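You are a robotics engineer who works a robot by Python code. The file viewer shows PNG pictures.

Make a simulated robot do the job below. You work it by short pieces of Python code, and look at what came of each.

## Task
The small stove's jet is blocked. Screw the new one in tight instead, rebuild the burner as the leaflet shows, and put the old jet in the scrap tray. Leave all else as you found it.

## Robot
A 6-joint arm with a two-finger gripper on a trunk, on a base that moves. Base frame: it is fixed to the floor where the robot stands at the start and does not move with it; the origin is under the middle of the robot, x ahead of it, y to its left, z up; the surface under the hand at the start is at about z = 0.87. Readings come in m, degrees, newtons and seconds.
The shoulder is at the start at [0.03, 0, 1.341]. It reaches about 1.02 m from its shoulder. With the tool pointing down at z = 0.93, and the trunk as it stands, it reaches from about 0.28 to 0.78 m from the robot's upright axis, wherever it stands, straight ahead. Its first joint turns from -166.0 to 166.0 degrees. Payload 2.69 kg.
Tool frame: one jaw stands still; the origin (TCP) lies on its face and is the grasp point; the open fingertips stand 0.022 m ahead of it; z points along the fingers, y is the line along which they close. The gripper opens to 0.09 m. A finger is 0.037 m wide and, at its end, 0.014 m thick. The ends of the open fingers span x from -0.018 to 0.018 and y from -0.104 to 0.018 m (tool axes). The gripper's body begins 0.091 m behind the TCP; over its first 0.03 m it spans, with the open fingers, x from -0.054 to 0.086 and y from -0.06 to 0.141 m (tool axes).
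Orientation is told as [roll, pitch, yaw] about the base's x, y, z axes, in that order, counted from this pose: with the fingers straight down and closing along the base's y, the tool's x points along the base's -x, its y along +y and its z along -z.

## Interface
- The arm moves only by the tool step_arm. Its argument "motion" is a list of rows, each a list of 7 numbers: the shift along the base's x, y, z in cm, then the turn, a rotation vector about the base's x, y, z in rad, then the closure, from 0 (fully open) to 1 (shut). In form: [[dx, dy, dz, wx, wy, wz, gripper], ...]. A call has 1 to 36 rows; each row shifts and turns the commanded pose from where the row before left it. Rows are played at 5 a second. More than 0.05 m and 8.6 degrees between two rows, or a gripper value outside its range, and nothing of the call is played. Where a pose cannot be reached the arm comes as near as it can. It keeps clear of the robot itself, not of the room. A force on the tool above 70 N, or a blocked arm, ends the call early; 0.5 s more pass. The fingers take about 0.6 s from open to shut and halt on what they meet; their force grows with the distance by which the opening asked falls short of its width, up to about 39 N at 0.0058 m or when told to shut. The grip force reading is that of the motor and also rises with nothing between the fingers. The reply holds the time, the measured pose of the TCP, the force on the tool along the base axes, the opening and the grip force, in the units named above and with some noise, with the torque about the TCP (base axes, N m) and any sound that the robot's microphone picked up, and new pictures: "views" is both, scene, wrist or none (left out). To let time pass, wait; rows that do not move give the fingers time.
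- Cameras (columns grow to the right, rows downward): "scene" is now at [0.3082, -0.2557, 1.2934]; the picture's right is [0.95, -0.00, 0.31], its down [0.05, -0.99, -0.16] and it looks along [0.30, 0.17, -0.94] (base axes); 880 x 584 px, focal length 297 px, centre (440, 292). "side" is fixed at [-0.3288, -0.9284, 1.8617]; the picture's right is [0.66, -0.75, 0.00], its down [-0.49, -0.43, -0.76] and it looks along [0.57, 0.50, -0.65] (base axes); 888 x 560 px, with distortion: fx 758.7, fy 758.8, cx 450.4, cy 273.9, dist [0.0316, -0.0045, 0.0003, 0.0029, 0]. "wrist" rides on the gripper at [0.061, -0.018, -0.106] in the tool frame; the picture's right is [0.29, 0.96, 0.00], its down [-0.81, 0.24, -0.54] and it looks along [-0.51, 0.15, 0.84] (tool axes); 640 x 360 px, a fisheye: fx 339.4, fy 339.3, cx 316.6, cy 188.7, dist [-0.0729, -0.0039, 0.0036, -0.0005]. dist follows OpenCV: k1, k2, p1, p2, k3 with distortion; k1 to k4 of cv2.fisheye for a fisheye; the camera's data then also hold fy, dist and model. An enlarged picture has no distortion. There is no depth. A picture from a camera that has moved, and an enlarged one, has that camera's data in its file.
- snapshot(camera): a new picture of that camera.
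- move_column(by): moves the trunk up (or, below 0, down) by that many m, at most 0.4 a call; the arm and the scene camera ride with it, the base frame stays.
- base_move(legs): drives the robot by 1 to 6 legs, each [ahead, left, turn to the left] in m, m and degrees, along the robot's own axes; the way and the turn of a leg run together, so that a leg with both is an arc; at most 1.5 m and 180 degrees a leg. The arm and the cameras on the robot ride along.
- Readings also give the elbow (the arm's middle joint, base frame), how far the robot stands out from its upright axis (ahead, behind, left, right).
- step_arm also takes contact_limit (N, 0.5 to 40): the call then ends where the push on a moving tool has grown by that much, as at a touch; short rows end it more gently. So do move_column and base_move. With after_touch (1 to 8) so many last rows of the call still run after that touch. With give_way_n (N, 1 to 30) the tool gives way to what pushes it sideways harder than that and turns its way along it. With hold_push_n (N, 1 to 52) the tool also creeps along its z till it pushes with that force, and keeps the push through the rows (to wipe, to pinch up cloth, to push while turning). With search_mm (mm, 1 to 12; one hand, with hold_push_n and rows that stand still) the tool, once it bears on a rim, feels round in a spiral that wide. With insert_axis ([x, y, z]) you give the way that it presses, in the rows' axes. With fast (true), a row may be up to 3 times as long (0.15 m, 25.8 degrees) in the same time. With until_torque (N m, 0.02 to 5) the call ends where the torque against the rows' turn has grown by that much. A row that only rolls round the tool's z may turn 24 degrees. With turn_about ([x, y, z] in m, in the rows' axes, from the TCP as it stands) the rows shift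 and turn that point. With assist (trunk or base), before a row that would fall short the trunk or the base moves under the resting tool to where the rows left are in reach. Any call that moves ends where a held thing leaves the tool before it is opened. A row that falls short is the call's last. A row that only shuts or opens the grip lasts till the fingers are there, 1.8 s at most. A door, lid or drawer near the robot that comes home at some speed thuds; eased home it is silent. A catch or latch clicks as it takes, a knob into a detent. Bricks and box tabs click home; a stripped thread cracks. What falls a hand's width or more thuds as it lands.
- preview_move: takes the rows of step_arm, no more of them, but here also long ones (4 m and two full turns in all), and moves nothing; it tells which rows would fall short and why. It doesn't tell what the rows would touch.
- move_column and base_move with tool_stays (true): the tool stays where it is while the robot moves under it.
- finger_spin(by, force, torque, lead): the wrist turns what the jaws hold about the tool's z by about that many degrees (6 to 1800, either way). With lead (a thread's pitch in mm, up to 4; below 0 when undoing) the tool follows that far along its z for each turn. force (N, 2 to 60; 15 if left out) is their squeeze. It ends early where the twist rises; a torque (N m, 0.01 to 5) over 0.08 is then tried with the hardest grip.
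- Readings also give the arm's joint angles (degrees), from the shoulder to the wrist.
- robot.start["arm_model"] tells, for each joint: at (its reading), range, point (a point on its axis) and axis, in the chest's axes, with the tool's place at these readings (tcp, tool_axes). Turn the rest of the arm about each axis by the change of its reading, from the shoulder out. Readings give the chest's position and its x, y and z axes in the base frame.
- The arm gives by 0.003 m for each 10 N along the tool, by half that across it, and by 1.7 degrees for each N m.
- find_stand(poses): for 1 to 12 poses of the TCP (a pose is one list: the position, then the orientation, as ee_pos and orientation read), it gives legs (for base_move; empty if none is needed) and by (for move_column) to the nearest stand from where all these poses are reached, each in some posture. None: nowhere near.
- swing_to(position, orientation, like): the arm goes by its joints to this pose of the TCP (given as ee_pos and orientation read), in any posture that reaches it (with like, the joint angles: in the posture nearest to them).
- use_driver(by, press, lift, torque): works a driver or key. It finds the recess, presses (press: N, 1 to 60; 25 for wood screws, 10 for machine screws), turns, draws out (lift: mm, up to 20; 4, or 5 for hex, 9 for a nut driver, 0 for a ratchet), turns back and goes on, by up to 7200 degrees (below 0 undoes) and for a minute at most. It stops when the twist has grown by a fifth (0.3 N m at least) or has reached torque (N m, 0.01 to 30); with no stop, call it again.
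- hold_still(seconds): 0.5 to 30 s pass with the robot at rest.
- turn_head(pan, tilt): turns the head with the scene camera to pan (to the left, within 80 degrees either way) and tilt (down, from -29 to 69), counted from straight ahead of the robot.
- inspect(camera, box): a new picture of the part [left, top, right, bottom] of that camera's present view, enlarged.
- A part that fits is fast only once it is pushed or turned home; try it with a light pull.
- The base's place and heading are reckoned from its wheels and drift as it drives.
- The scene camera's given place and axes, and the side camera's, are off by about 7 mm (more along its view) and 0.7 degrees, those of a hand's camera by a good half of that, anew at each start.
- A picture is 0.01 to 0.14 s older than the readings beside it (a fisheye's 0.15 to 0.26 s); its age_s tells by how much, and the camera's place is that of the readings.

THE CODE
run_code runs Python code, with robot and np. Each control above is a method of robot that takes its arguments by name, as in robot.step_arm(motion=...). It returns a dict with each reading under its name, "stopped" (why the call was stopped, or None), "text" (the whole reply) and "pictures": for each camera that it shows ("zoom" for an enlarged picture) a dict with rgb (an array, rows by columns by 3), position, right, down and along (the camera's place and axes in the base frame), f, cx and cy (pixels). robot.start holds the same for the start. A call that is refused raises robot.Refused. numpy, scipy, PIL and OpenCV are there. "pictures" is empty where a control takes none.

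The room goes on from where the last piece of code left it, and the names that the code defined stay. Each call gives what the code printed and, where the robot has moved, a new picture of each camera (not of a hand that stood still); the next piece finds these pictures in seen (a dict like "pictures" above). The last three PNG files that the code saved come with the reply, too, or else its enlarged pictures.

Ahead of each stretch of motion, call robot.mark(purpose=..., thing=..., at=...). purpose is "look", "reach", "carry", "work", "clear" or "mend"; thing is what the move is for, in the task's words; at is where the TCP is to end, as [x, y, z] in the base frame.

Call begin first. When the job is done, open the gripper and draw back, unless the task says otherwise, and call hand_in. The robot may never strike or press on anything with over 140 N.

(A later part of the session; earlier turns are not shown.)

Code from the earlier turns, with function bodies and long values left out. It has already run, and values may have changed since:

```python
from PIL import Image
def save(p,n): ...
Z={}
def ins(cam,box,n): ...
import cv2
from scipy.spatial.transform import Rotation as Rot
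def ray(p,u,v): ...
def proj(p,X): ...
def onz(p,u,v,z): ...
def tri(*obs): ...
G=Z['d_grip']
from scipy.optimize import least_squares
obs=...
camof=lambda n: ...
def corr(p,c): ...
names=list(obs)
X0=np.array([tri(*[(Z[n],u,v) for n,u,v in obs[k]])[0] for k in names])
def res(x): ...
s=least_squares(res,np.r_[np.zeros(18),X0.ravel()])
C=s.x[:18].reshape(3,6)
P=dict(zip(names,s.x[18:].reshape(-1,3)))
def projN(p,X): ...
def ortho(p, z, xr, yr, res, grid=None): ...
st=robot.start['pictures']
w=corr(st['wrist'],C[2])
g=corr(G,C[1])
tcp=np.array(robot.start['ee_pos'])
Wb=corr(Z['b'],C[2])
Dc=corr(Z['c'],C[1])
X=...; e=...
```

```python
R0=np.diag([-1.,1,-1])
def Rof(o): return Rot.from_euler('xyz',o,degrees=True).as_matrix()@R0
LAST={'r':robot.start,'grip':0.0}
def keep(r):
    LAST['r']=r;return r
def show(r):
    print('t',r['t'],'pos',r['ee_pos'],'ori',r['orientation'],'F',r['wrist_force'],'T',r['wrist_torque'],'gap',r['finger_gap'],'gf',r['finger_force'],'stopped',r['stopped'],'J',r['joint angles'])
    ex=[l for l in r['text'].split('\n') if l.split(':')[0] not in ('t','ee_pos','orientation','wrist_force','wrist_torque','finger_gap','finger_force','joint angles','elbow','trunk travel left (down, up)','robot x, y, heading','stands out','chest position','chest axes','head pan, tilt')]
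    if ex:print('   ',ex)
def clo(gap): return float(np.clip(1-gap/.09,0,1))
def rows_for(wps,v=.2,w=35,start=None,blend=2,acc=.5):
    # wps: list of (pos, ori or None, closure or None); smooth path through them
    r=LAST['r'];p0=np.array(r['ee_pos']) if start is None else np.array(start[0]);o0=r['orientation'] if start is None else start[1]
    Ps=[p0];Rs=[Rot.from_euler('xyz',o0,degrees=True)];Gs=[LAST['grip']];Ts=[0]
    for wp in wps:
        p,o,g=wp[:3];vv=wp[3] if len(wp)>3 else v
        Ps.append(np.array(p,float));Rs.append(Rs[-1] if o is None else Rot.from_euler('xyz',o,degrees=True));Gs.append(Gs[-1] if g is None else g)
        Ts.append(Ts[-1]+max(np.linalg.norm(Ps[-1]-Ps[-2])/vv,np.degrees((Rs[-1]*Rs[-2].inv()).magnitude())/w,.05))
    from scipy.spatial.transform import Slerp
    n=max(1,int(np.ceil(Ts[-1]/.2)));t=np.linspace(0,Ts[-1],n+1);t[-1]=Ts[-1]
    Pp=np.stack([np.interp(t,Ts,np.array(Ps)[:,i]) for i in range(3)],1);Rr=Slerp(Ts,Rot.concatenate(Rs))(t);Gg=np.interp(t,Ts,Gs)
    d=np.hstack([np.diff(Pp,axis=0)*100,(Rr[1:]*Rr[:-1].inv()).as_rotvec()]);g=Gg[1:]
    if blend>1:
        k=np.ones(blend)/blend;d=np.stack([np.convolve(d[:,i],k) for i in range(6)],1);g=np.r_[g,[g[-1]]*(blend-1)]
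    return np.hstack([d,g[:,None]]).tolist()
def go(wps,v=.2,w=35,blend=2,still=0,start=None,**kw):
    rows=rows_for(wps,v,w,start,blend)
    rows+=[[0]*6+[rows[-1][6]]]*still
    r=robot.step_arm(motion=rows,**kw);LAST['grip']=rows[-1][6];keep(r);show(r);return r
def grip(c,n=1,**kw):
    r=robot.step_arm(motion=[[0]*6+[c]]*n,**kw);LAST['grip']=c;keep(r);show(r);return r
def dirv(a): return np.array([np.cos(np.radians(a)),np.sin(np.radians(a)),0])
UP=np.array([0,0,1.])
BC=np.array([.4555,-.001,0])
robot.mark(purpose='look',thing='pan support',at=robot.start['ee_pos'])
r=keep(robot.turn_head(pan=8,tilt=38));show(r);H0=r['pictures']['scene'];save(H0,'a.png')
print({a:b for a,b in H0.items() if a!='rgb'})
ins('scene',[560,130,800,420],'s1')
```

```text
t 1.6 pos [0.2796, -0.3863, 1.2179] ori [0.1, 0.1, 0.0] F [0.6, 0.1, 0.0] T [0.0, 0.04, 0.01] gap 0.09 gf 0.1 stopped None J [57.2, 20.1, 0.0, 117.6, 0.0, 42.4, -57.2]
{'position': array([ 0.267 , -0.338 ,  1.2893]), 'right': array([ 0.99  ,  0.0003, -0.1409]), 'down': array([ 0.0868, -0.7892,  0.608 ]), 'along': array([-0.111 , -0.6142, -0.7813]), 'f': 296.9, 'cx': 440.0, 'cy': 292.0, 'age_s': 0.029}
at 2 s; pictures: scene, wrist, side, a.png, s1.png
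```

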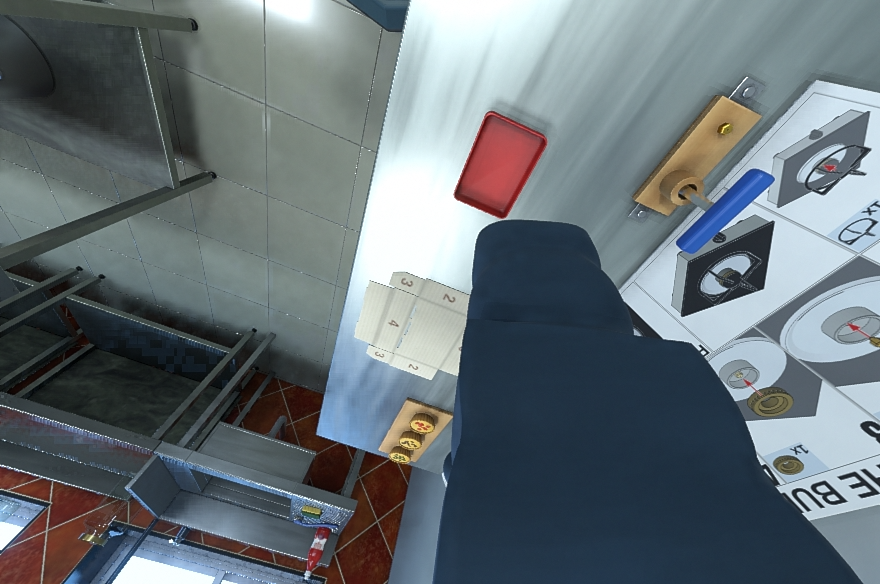

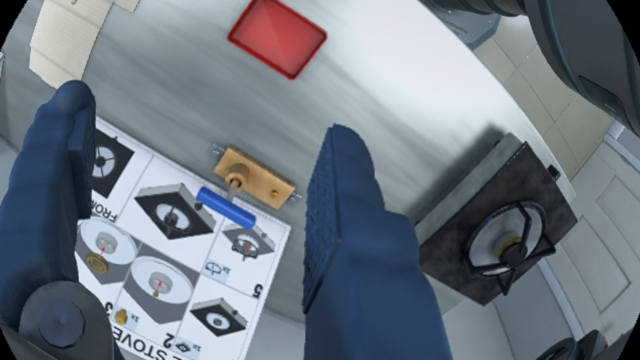

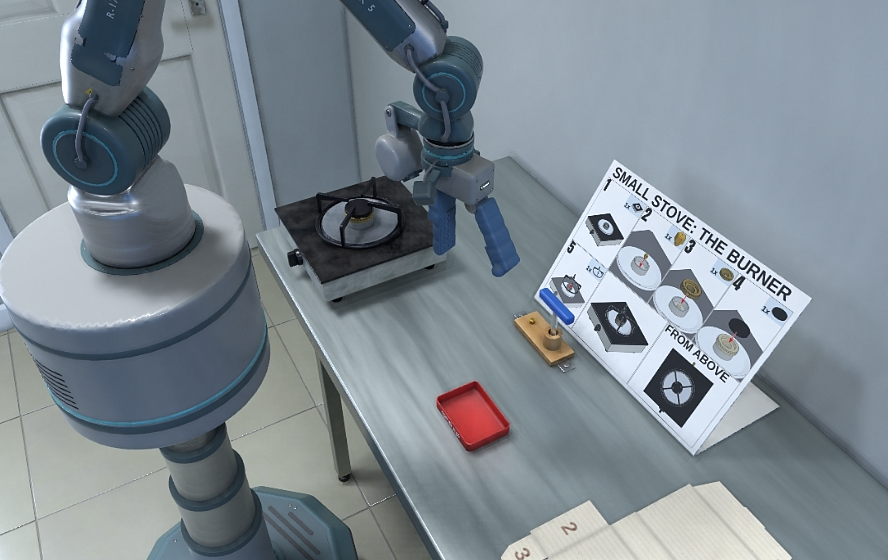

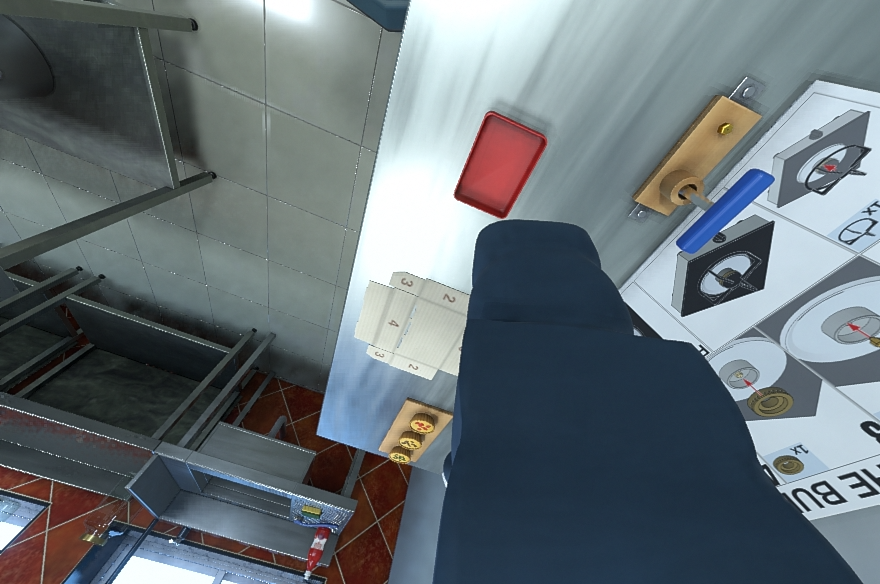

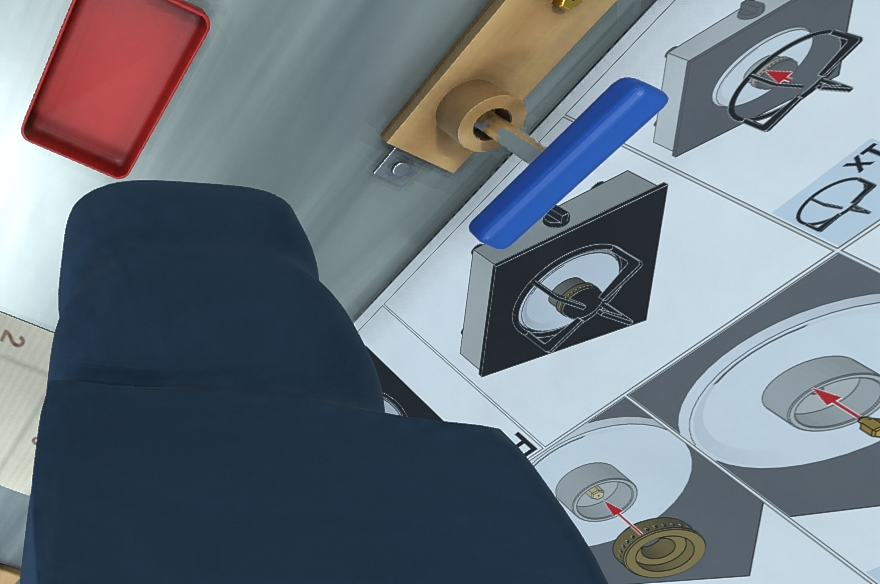

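```python
ins('scene',[620,60,800,260],'s2_hold')
r=keep(robot.turn_head(pan=0,tilt=10));show(r);H1=r['pictures']['scene']
print({a:b for a,b in H1.items() if a!='rgb'})
uv=proj(H1,[.50,-.43,.92]);ins('scene',[int(uv[0]-90),int(uv[1]-100),int(uv[0]+90),int(uv[1]+100)],'s3_hold')
pre=BC+.055*dirv(205)+.007*dirv(115)+1.062*UP
robot.mark(purpose='reach',thing='pan support',at=pre.tolist())
r=go([(pre+.02*UP+[-.01,-.03,0],[0,0,25],clo(.028)),(pre,None,None)],v=.22,blend=3,views='both')
print({a:b for a,b in r['pictures']['scene'].items() if a!='rgb'})
```

```text
t 2.9 pos [0.2796, -0.3863, 1.2179] ori [0.1, 0.1, 0.0] F [0.0, 0.9, 0.3] T [-0.01, 0.01, -0.01] gap 0.09 gf 0.2 stopped None J [57.2, 20.1, 0.0, 117.6, 0.0, 42.4, -57.2]
{'position': array([ 0.2797, -0.2898,  1.2801]), 'right': array([ 1.    ,  0.    , -0.0033]), 'down': array([ 0.0006, -0.9849,  0.1732]), 'along': array([-0.0033, -0.1732, -0.9849]), 'f': 296.9, 'cx': 440.0, 'cy': 292.0, 'age_s': 0.025}
t 6.6 pos [0.4006, -0.0172, 1.0641] ori [-0.3, 0.0, 25.0] F [0.4, 0.6, -0.5] T [0.03, -0.01, 0.03] gap 0.0275 gf 0.1 stopped None J [2.4, 32.4, 0.0, 135.6, -1.5, 11.8, -25.9]
    ["joints allow a turn about the tool's z of: [200.0, -140.0]"]
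{'position': array([0.3593, 0.0718, 1.1256]), 'right': array([ 0.9064,  0.4225, -0.0019]), 'down': array([ 0.4159, -0.8913,  0.1805]), 'along': array([ 0.0746, -0.1644, -0.9836]), 'f': 296.9, 'cx': 440.0, 'cy': 292.0, 'age_s': 0.025}
at 7 s; pictures: scene, wrist, side, s2_hold.png, s3_hold.png
```

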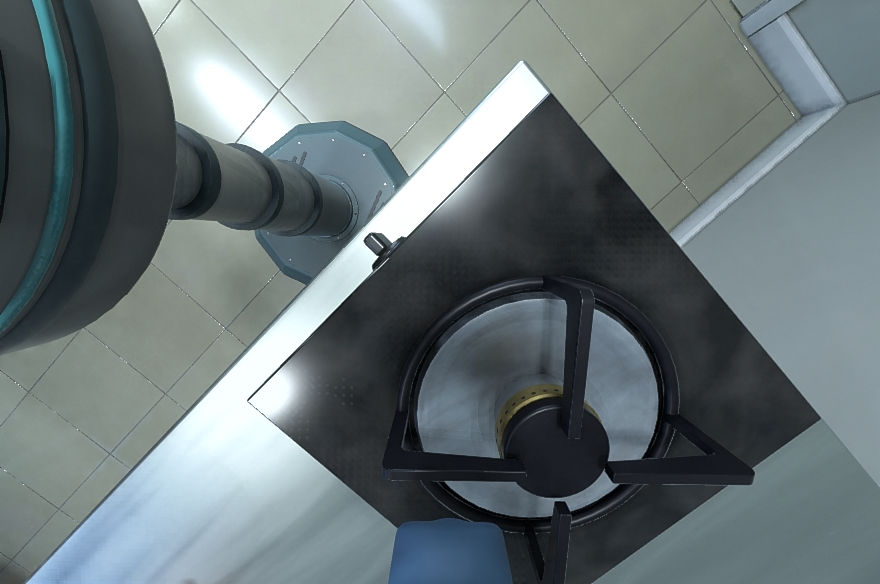

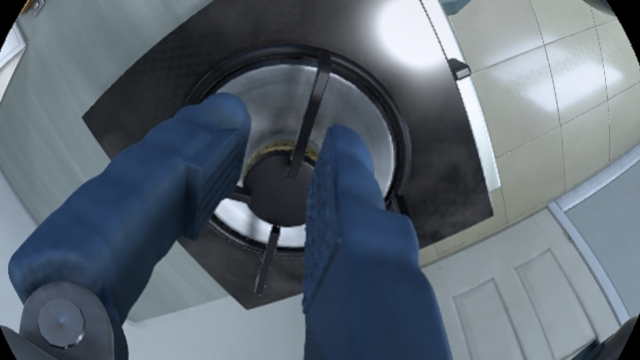

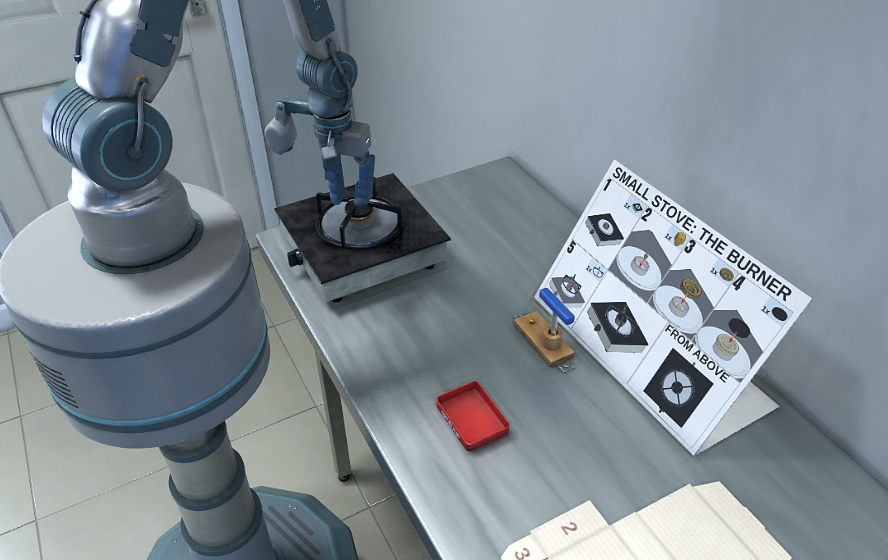

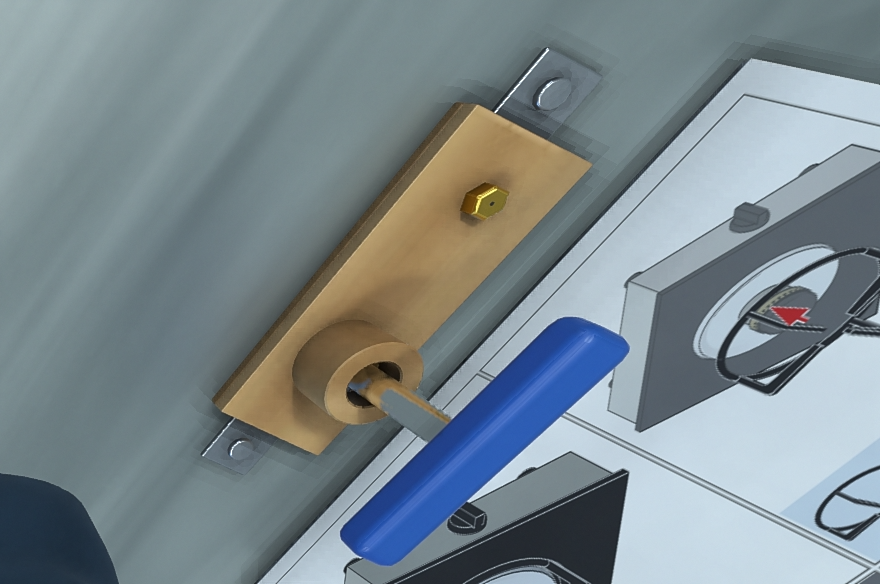

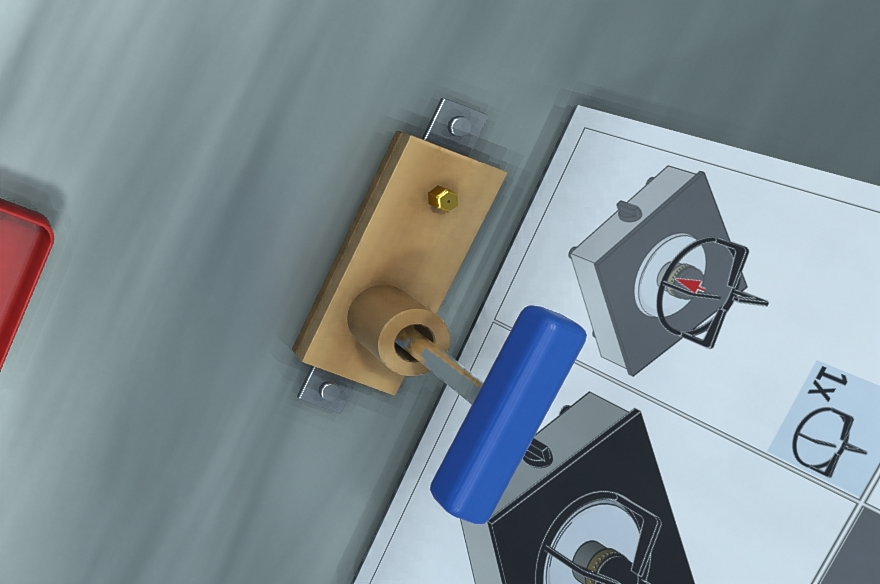

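```python
Z['s4']=seen['scene'];Z['w4']=seen['wrist']
ins('scene',[370,260,770,584],'s4_stove');ins('wrist',[180,40,400,310],'w4_stove');ins('side',[305,140,405,230],'d4')
```

```text
at 7 s; pictures: s4_stove.png, w4_stove.png, d4.png
```

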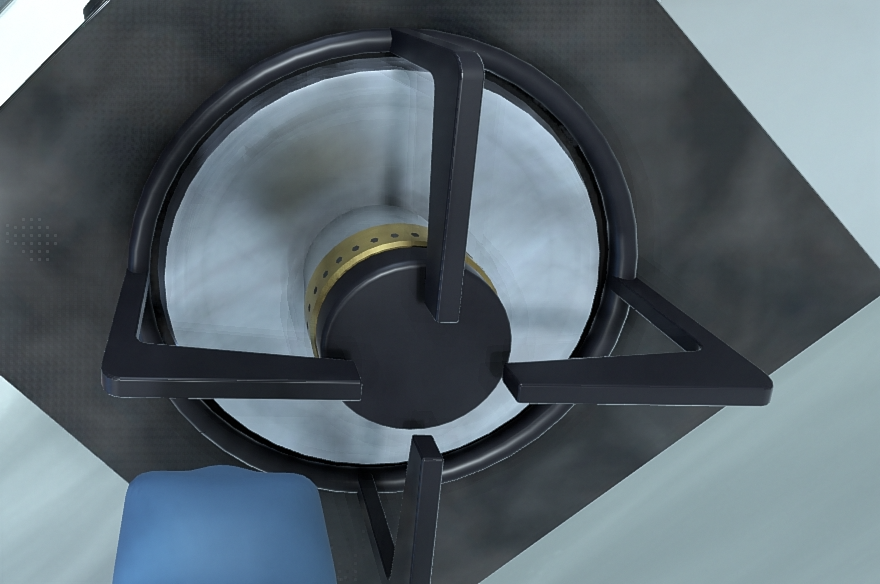

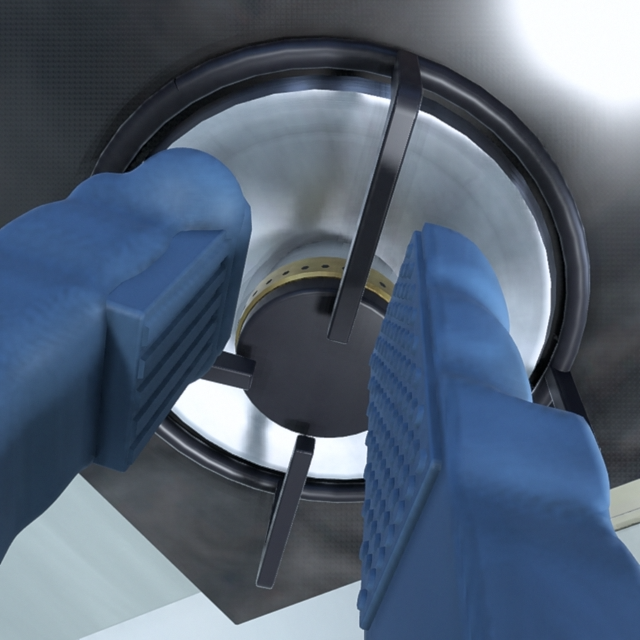

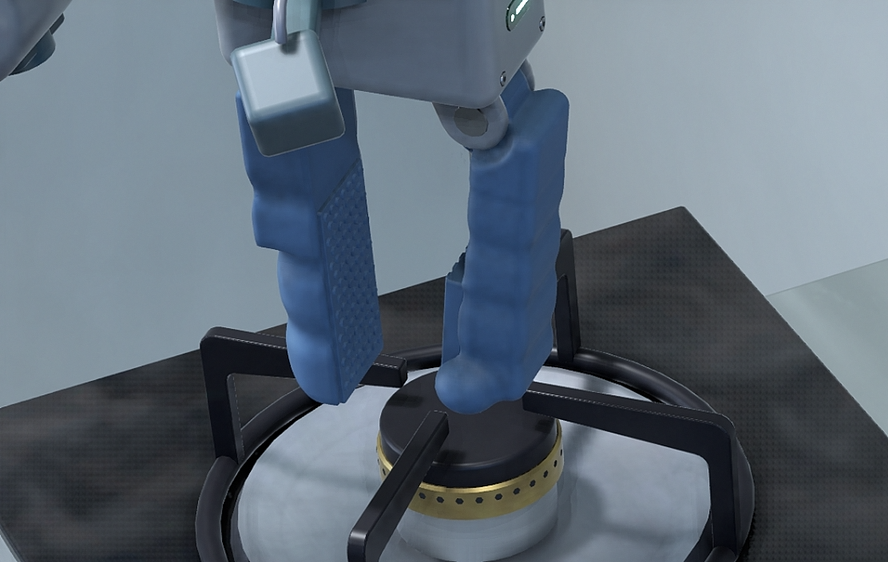

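```python
def corr(p,c):
    q=dict(p);M=np.stack([p['right'],p['down'],p['along']],1);u_,_,vt=np.linalg.svd(M);M=u_@vt
    q['position']=p['position']+M@c[:3];M2=M@Rot.from_rotvec(c[3:]).as_matrix()
    q['right'],q['down'],q['along']=M2.T
    return q
obs['cFR']+=[('s4',248,401),('w4',82,117)];obs['cFL']+=[('s4',549,94),('w4',493,216)];obs['cBL']+=[('s4',821,418),('w4',247,309),('w4_stove',237,624),('d4',681,207)]
obs['jet']+=[('s2_hold',492.5,204),('s3_hold',448,201)]
obs['c1']+=[('s2_hold',477,104),('s3_hold',409,136)];obs['c2']+=[('s2_hold',592,165),('s3_hold',507,171)]
obs['c3']+=[('s2_hold',222,410),('s3_hold',302,360)];obs['c4']+=[('s2_hold',319,455),('s3_hold',394,395)]
obs['tube']+=[('s2_hold',373,384),('s3_hold',413,343)]
obs['scr1']+=[('s2_hold',554,94),('s3_hold',460,126)];obs['scr2']+=[('s2_hold',240,449),('s3_hold',330,392)]
obs['tFR']=[('s4_stove',361,389),('w4_stove',338,341),('d4',440,413)]
obs['tBL']=[('s4_stove',519,394),('w4_stove',305,451)]
obs['tFL']=[('s4_stove',448,322),('d4',404,363)]
obs['tBR']=[('s4_stove',433,458),('w4_stove',251,380),('d4',526,389)]
for k in['aFL','aBL','aFR','aBR','cap']:obs.pop(k)
def bundle(obs,levels,show_=True):
    global C,P
    names=list(obs);pics=sorted({n for k in names for n,u,v in obs[k]})
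    X0=np.array([tri(*[(Z[n],u,v) for n,u,v in obs[k]])[0] for k in names])
    def res(x):
        Cc=x[:18].reshape(3,6);X=dict(zip(names,x[18:].reshape(-1,3)));r=[]
        Q={n:corr(Z[n],Cc[camof(n)]) for n in pics}
        for k in names:
            for n,u,v in obs[k]:
                d=np.linalg.norm(X[k]-Q[n]['position']);sig=np.hypot(1.2,Z[n]['f']*.0004/d)
                r+=list((proj(Q[n],X[k])-[u,v])/sig)
        for i,s in enumerate([1,1,.55]):
            r+=list(Cc[i,:3]/(np.array([.004,.004,.007])*s))+list(Cc[i,3:]/(.008*s))
        for g in levels:
            z=np.array([X[k][2] for k in g]);r+=list((z-z.mean())/.0004)
        return np.array(r)
    s=least_squares(res,np.r_[np.zeros(18),X0.ravel()],loss='soft_l1')
    C=s.x[:18].reshape(3,6);P=dict(zip(names,s.x[18:].reshape(-1,3)))
    print('cost',s.cost,len(s.fun));print(C)
    if show_:
        for k in names:print(k,P[k],[ (n,np.round(proj(cp(n),P[k])-[u,v],1).tolist()) for n,u,v in obs[k] if np.linalg.norm(proj(cp(n),P[k])-[u,v])>3])
def cp(n): return corr(Z[n],C[camof(n)])
levels=[['cFR','cBL','cFL'],['tFL','tBL','tFR','tBR'],['c1','c2','c3','c4'],['scr1','scr2']]
bundle(obs,levels)
def totool(X,r=None):
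    r=r or LAST['r'];return Rof(r['orientation']).T@(np.array(X)-r['ee_pos'])
for n,a,b in [('ball',(196,200),(462,385)),('fixtip',(424,228),(343,402)),('pad top',(140,312),(447,277))]:
    X,e=tri((cp('w4_stove'),*a),(cp('d4'),*b));print(n,totool(X),e)
```

```text
cost 377.77762249100886 163
[[-0.0032 -0.0065 -0.001  -0.0019  0.     -0.0135]
 [-0.0002 -0.0018 -0.0082 -0.0045 -0.0002 -0.0008]
 [-0.0004  0.0005  0.0001  0.0012 -0.004   0.0011]]
cFR [ 0.286  -0.0736  0.9484] [('d_stove', [0.2, -4.2]), ('w4', [291.1, -192.8])]
cBL [0.6264 0.0792 0.9486] []
cFL [0.3729 0.1702 0.9487] []
jet [ 0.5126 -0.3871  0.8913] []
c1 [ 0.4966 -0.3582  0.8824] []
c2 [ 0.5436 -0.3749  0.8824] []
c3 [ 0.4562 -0.4709  0.8825] []
c4 [ 0.503  -0.4879  0.8826] []
tube [ 0.491  -0.4466  0.914 ] []
scr1 [ 0.5243 -0.3549  0.8743] []
scr2 [ 0.4751 -0.4911  0.8745] []
tFR [ 0.4375 -0.0056  1.0039] []
tBL [0.4747 0.0115 1.0042] []
tFL [0.4478 0.0214 1.0041] []
tBR [ 0.4647 -0.0159  1.0039] []
ball [ 0.0134 -0.0382  0.0071] [0.0005, 0.0005]
fixtip [0.0139 0.0013 0.021 ] [0.0003, 0.0003]
pad top [ 0.0126 -0.0364 -0.0299] [0.0002, 0.0002]
at 7 s; pictures: none, as the robot has not moved
```

```python
obs['cFR']=[o for o in obs['cFR'] if o[0]!='w4']
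bundle(obs,levels)
BC=np.mean([P[k] for k in ['tFL','tBL','tFR','tBR']],0);print(BC,np.degrees(np.arctan2(*(P['tBL']-P['tFR'])[[1,0]])),np.degrees(np.arctan2(*(P['tFL']-P['tBR'])[[1,0]])),(P['cFR']+P['cBL'])/2)
def circ(c,r,z,n=90):
    a=np.linspace(0,2*np.pi,n);return np.stack([c[0]+r*np.cos(a),c[1]+r*np.sin(a),np.full(n,z)],1)
def fitcirc(data,x0,fixz=None):
    # data: list of (picname, [(u,v)...]) on one level circle
    def res(x):
        z=x[3] if fixz is None else fixz;r=[]
        for n,pts in data:
            q=cp(n)
            for u,v in pts:
                X=onz(q,u,v,z);r.append((np.hypot(*(X[:2]-x[:2]))-x[2])*1000)
        return r
    s=least_squares(res,x0,x_scale=.001);return s.x,np.round(s.fun,2)
ins('scene',[480,370,630,510],'s4_cap');ins('wrist',[235,130,325,235],'w4_cap');ins('side',[335,190,385,235],'d4_cap')
```

```text
cost 16.9302343097861 161
[[-0.0037 -0.0062 -0.0013 -0.0017 -0.0002 -0.0139]
 [-0.0002 -0.0027 -0.0056 -0.0049 -0.0005 -0.0008]
 [-0.0009  0.0004  0.0006  0.0015 -0.0026  0.0005]]
cFR [ 0.2853 -0.0741  0.9487] []
cBL [0.6255 0.0788 0.949 ] []
cFL [0.3726 0.1697 0.9491] []
jet [ 0.5115 -0.3869  0.8926] []
c1 [ 0.4954 -0.3581  0.8837] []
c2 [ 0.5423 -0.3747  0.8837] []
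c3 [ 0.4552 -0.4705  0.8838] []
c4 [ 0.5019 -0.4874  0.8839] []
tube [ 0.4899 -0.4462  0.9152] []
scr1 [ 0.5231 -0.3548  0.8757] []
scr2 [ 0.4741 -0.4906  0.8759] []
tFR [ 0.4372 -0.0059  1.0043] []
tBL [0.4743 0.0111 1.0046] []
tFL [0.4474 0.0211 1.0045] []
tBR [ 0.4642 -0.0161  1.0043] []
[0.4558 0.0025 1.0044] 24.739949484852545 114.37864567398636 [0.4554 0.0024 0.9488]
at 7 s; pictures: s4_cap.png, w4_cap.png, d4_cap.png
```

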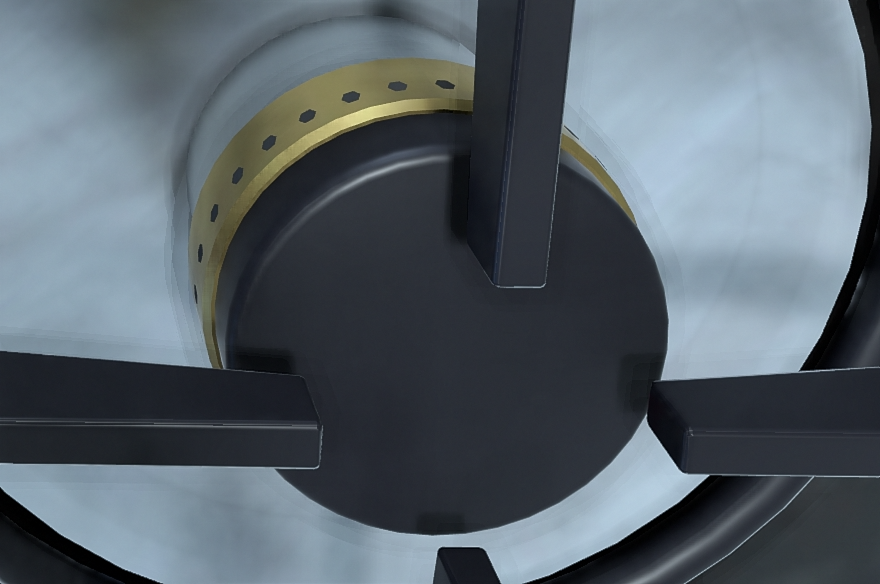

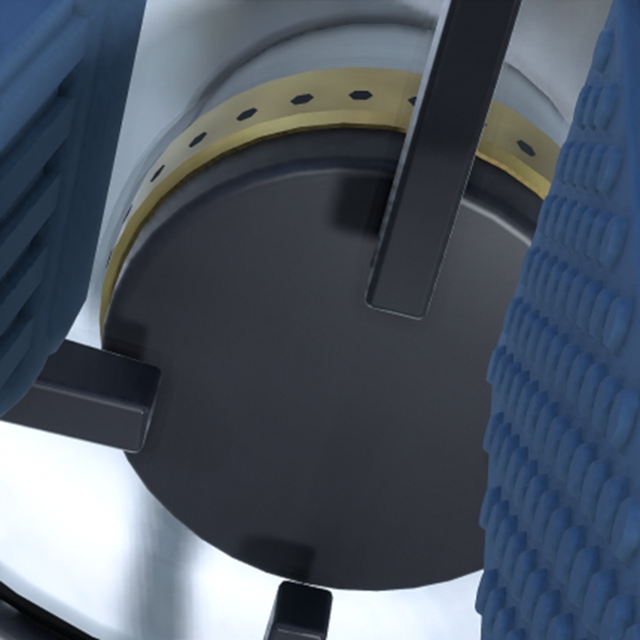

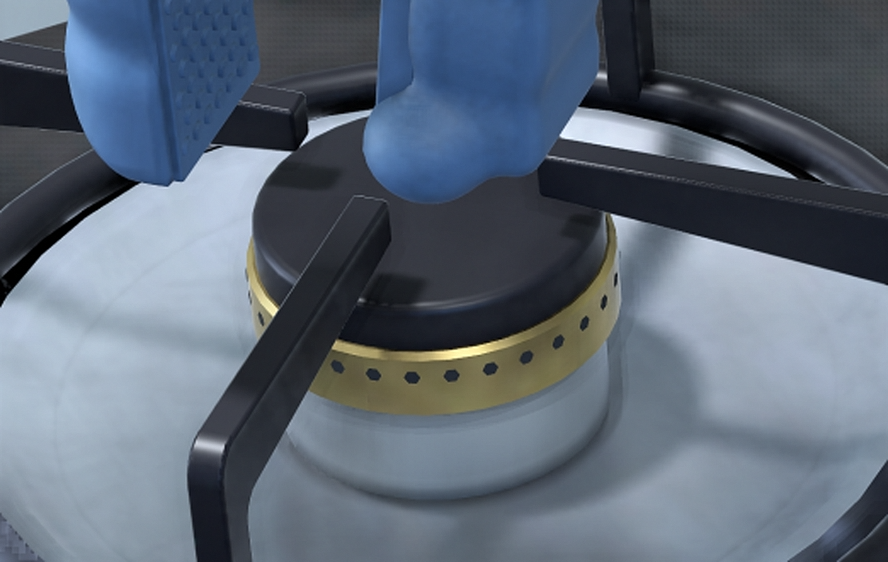

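```python
print('captop',fitcirc([('s4_cap',[(300,489),(360,523),(440,534),(520,520),(600,476),(668,330),(655,262),(310,195),(400,158)]),('w4_cap',[(150,490),(230,557),(380,589),(460,578),(230,185),(320,170)]),('d4_cap',[(290,150),(340,124),(440,305),(540,280)])],[.456,.002,.027,.99]))
print('crownbot',fitcirc([('s4_cap',[(400,58),(320,76),(250,125),(205,195)]),('w4_cap',[(390,68),(300,77),(220,107)]),('d4_cap',[(420,415),(500,405),(570,377),(330,400),(610,338)])],[.456,.002,.028,.975]))
print('capbot',fitcirc([('s4_cap',[(440,111),(360,128),(290,168),(240,228)]),('w4_cap',[(370,127),(290,132),(210,162),(510,178)]),('d4_cap',[(420,351),(500,340),(570,308),(345,341)])],[.456,.002,.028,.985]))
print('cupbot',fitcirc([('s4_cap',[(380,14),(300,33),(230,88),(195,150)]),('w4_cap',[(370,22),(290,36),(230,73)]),('d4_cap',[(440,501),(520,488),(580,452),(360,487)])],[.456,.002,.025,.96]))
BC0=BC*[1,1,0]
gp=BC0+.055*dirv(204.7)+.0045*dirv(114.7)+0.9985*UP
robot.mark(purpose='reach',thing='pan support',at=gp.tolist())
r=go([(gp+.03*UP+.001*dirv(115),[0,0,24.7],None,.12),(gp,None,clo(.02),.07)],blend=2)
r=grip(1.0,views='both')
```

```text
captop (array([0.4552, 0.0028, 0.0271, 0.9894]), array([-0.3 , -0.01, -0.13,  0.01,  0.36, -0.04,  0.08,  0.7 , -0.09,  0.18,  0.16, -0.56, -0.35,  0.57, -0.35,  0.27, -0.06, -0.8 ,  0.37]))
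crownbot (array([0.4559, 0.0027, 0.0293, 0.9703]), array([ 0.05,  0.15, -0.19, -0.41,  0.48, -0.05,  0.02, -0.06, -0.14,  0.16,  0.12, -0.15]))
capbot (array([0.4564, 0.0026, 0.0283, 0.9819]), array([ 0.09, -0.05,  0.02, -0.03,  0.17,  0.1 , -0.01, -0.25,  0.03, -0.05, -0.08,  0.05]))
cupbot (array([0.4565, 0.0022, 0.0265, 0.9514]), array([ 0.72, -0.25, -0.93, -0.42,  0.66,  0.51,  0.03,  0.38,  0.18, -0.9 ,  0.03]))
t 8.0 pos [0.404, -0.0153, 0.9991] ori [0.2, -0.2, 24.9] F [0.2, -0.5, 0.1] T [-0.01, -0.01, 0.0] gap 0.0201 gf 0.0 stopped None J [2.6, 43.1, 0.0, 133.1, 3.7, 3.6, -31.3]
    ["joints allow a turn about the tool's z of: [210.0, -150.0]"]
t 8.7 pos [0.4043, -0.0155, 0.9991] ori [0.1, -0.3, 24.9] F [-0.6, -0.1, 0.2] T [-0.13, -0.02, 0.01] gap 0.0061 gf 38.1 stopped None J [2.6, 43.2, 0.0, 133.1, 3.0, 3.3, -30.6]
    ['mean force: [-0.35, -0.01, -0.23]', "joints allow a turn about the tool's z of: [210.0, -150.0]"]
at 9 s; pictures: scene, wrist, side
```

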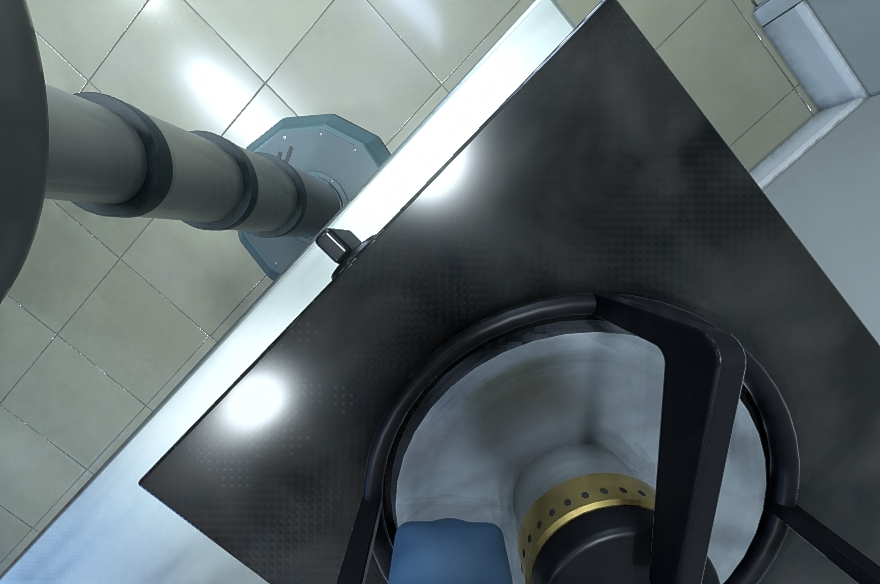

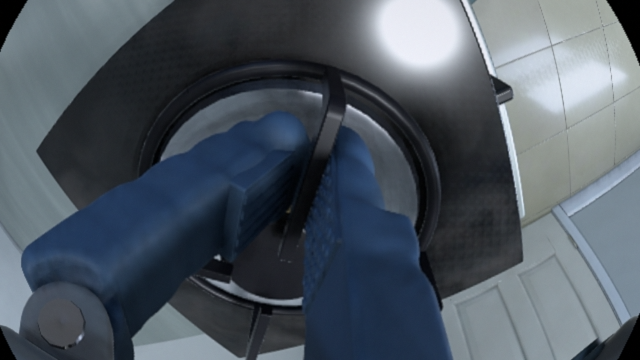

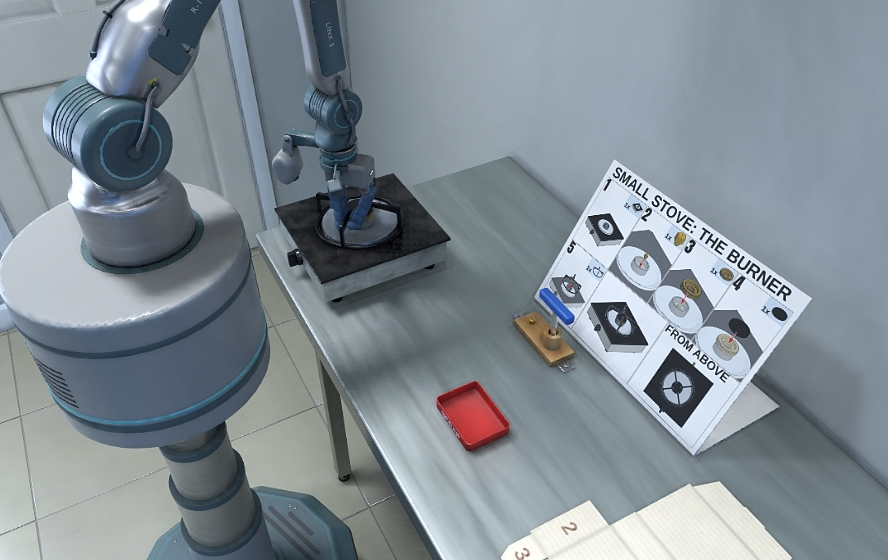

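```python
G_SUP=(np.array(r['ee_pos']),list(r['orientation']))
Z['s5']=seen['scene'];Z['w5']=seen['wrist']
off=G_SUP[0]-BC0;off[2]=0
SUPC=np.array([.625,-.245,0])
over=SUPC+off+1.075*UP
robot.mark(purpose='carry',thing='pan support',at=(SUPC+off+.922*UP).tolist())
r=go([(G_SUP[0]+.02*UP,[0,0,24.8],None,.06),(G_SUP[0]+.076*UP,None,None,.13),(over,None,None,.18)],blend=3,still=2,views='both')
ins('side',[410,150,560,300],'a')
```

```text
t 12.8 pos [0.5758, -0.2644, 1.0734] ori [0.4, 0.5, 24.5] F [-0.2, 0.1, -3.8] T [-0.07, 0.21, -0.01] gap 0.0061 gf 39.0 stopped None J [25.8, 49.0, 0.0, 90.9, -0.3, 40.4, -50.1]
    ['mean force: [0.23, -0.26, -3.6]', "joints allow a turn about the tool's z of: [220.0, -120.0]"]
at 13 s; pictures: scene, wrist, side, a.png
```

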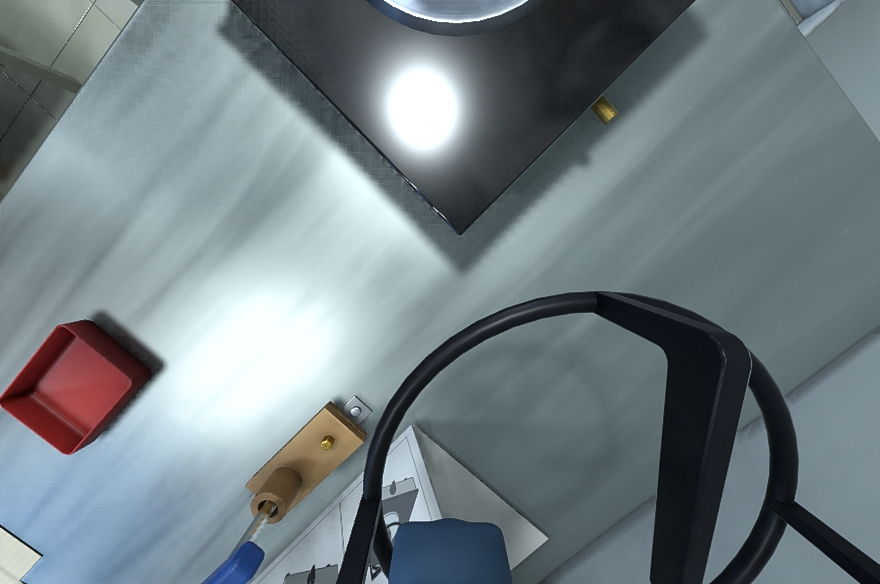

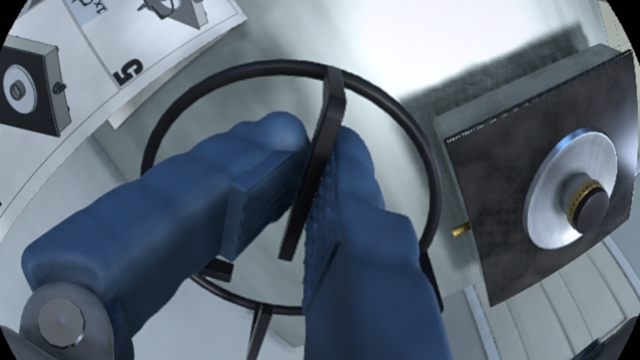

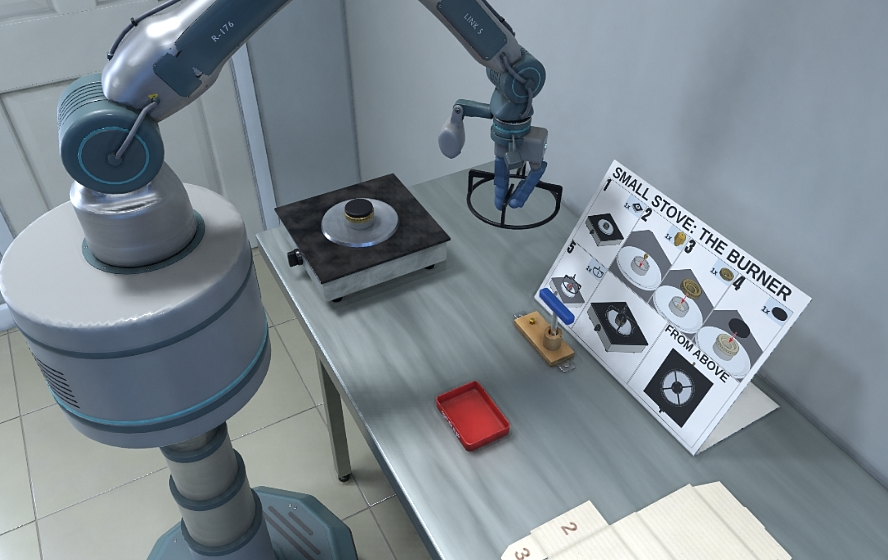

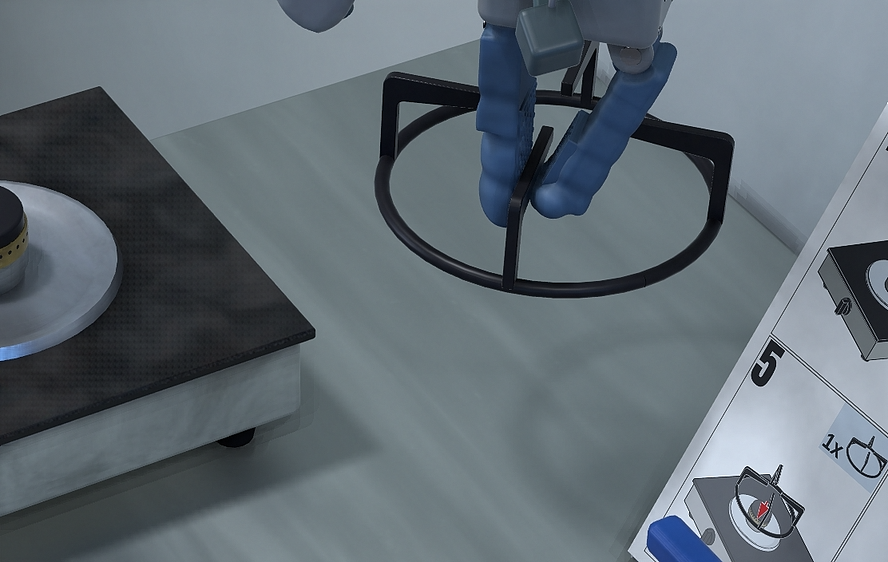

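```python
Z['s6']=seen['scene'];Z['w6']=seen['wrist'];Z['d0']=st['side'];Z['s0']=st['scene']
uv=lambda X:(round(float(X@dirv(-20)),3),round(float(X@dirv(70)),3),round(float(X[2]),3))
X,e=tri((cp('s0'),847,515),(cp('d0'),614,159));print('leaf top',X,e,uv(X))
X,e=tri((cp('s0'),523,406),(cp('d0'),534,299),(cp('s6'),414,425));print('leaf bot',X,e,uv(X))
X=onz(cp('s6'),548,538,.873);print('foot',X,uv(X))
X=onz(cp('s6'),460,234,.949);print('cBR',X,np.linalg.norm((X-SUPC)[:2]),uv(SUPC))
ins('scene',[225,385,385,545],'s6_hold')
```

```text
leaf top [ 0.7195 -0.3887  1.1367] [0.0001, 0.0001] (0.809, -0.119, 1.137)
leaf bot [ 0.5788 -0.3449  0.8718] [0.0012, 0.0023, 0.0011] (0.662, -0.126, 0.872)
foot [ 0.7601 -0.4023  0.873 ] (0.852, -0.118, 0.873)
cBR [ 0.5371 -0.1636  0.949 ] 0.11983093494753823 (0.671, -0.016, 0.0)
at 13 s; pictures: s6_hold.png
```

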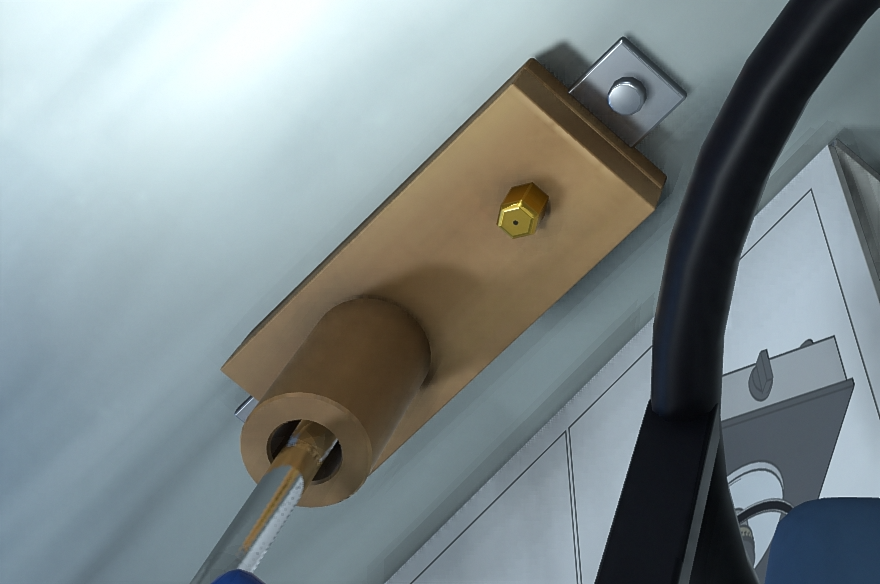

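```python
r=keep(robot.move_column(by=-.135));show(r);print(r['chest position'],r['trunk travel left (down, up)'])
p=np.array(r['ee_pos'])
r=go([([p[0],p[1],.917],[0,0,24.8],None)],v=.02,blend=1,contact_limit=3,views='both')
```

```text
t 15.0 pos [0.5747, -0.2634, 0.9394] ori [0.4, 0.5, 24.5] F [0.5, -1.1, -3.9] T [-0.07, 0.15, 0.0] gap 0.0061 gf 38.5 stopped None J [25.8, 49.0, 0.0, 90.9, -0.3, 40.5, -50.1]
[0.0054, -0.0025, 1.2049] [-0.274, 0.266]
t 17.1 pos [0.5755, -0.264, 0.919] ori [-0.5, -0.2, 25.1] F [0.9, -0.6, -3.8] T [-0.11, 0.08, 0.03] gap 0.0061 gf 39.1 stopped stopped in row 6: the force on the tool changed by as much as was asked; the commanded pose now lies on the row's line, as far along as the tool got J [25.9, 50.7, 0.0, 91.6, -0.1, 36.8, -50.8]
    ["joints allow a turn about the tool's z of: [220.0, -120.0]", "stopped in row 6: the force on the tool changed by as much as was asked; the commanded pose now lies on the row's line, as far along as the tool got"]
at 17 s; pictures: scene, wrist, side
```

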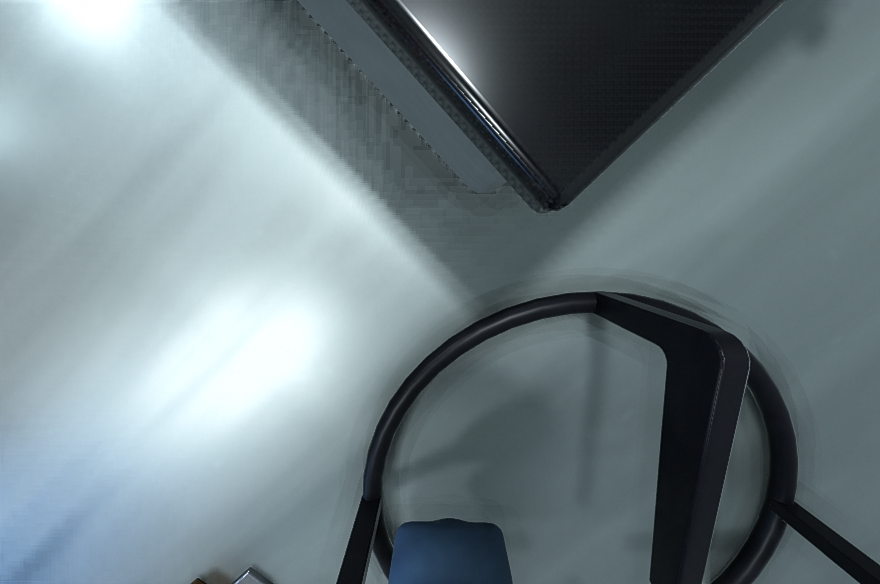

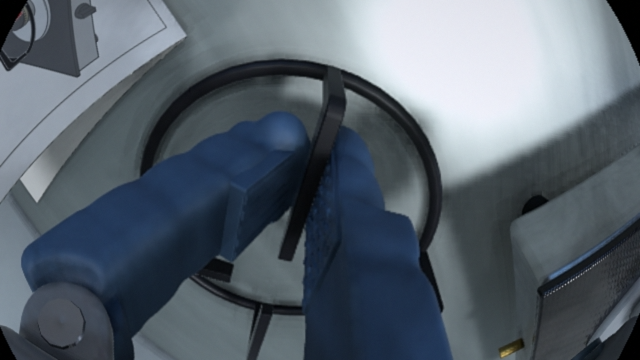

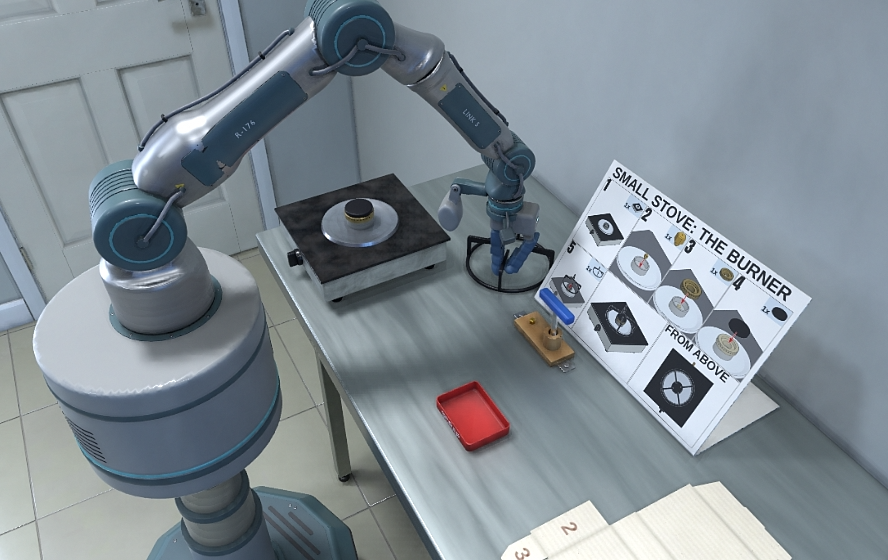

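```python
r=keep(robot.hold_still(seconds=.5));show(r)
ins('side',[455,215,565,305],'a')
# ring centre-line height from the side and scene views
print(tri((corr(seen['scene'],C[0]),372,497),(corr(seen['wrist'],C[2]),333,66)))
```

```text
t 17.6 pos [0.5754, -0.264, 0.9192] ori [-0.5, -0.2, 25.1] F [0.3, 0.3, -3.2] T [-0.08, 0.12, 0.02] gap 0.0061 gf 38.9 stopped None J [25.8, 50.7, 0.0, 91.6, -0.2, 36.9, -50.8]
    ['mean force: [0.36, 0.04, -2.67]']
(array([ 0.5482, -0.2826,  0.8718]), [0.0012, 0.0012])
at 18 s; pictures: scene, wrist, side, a.png
```

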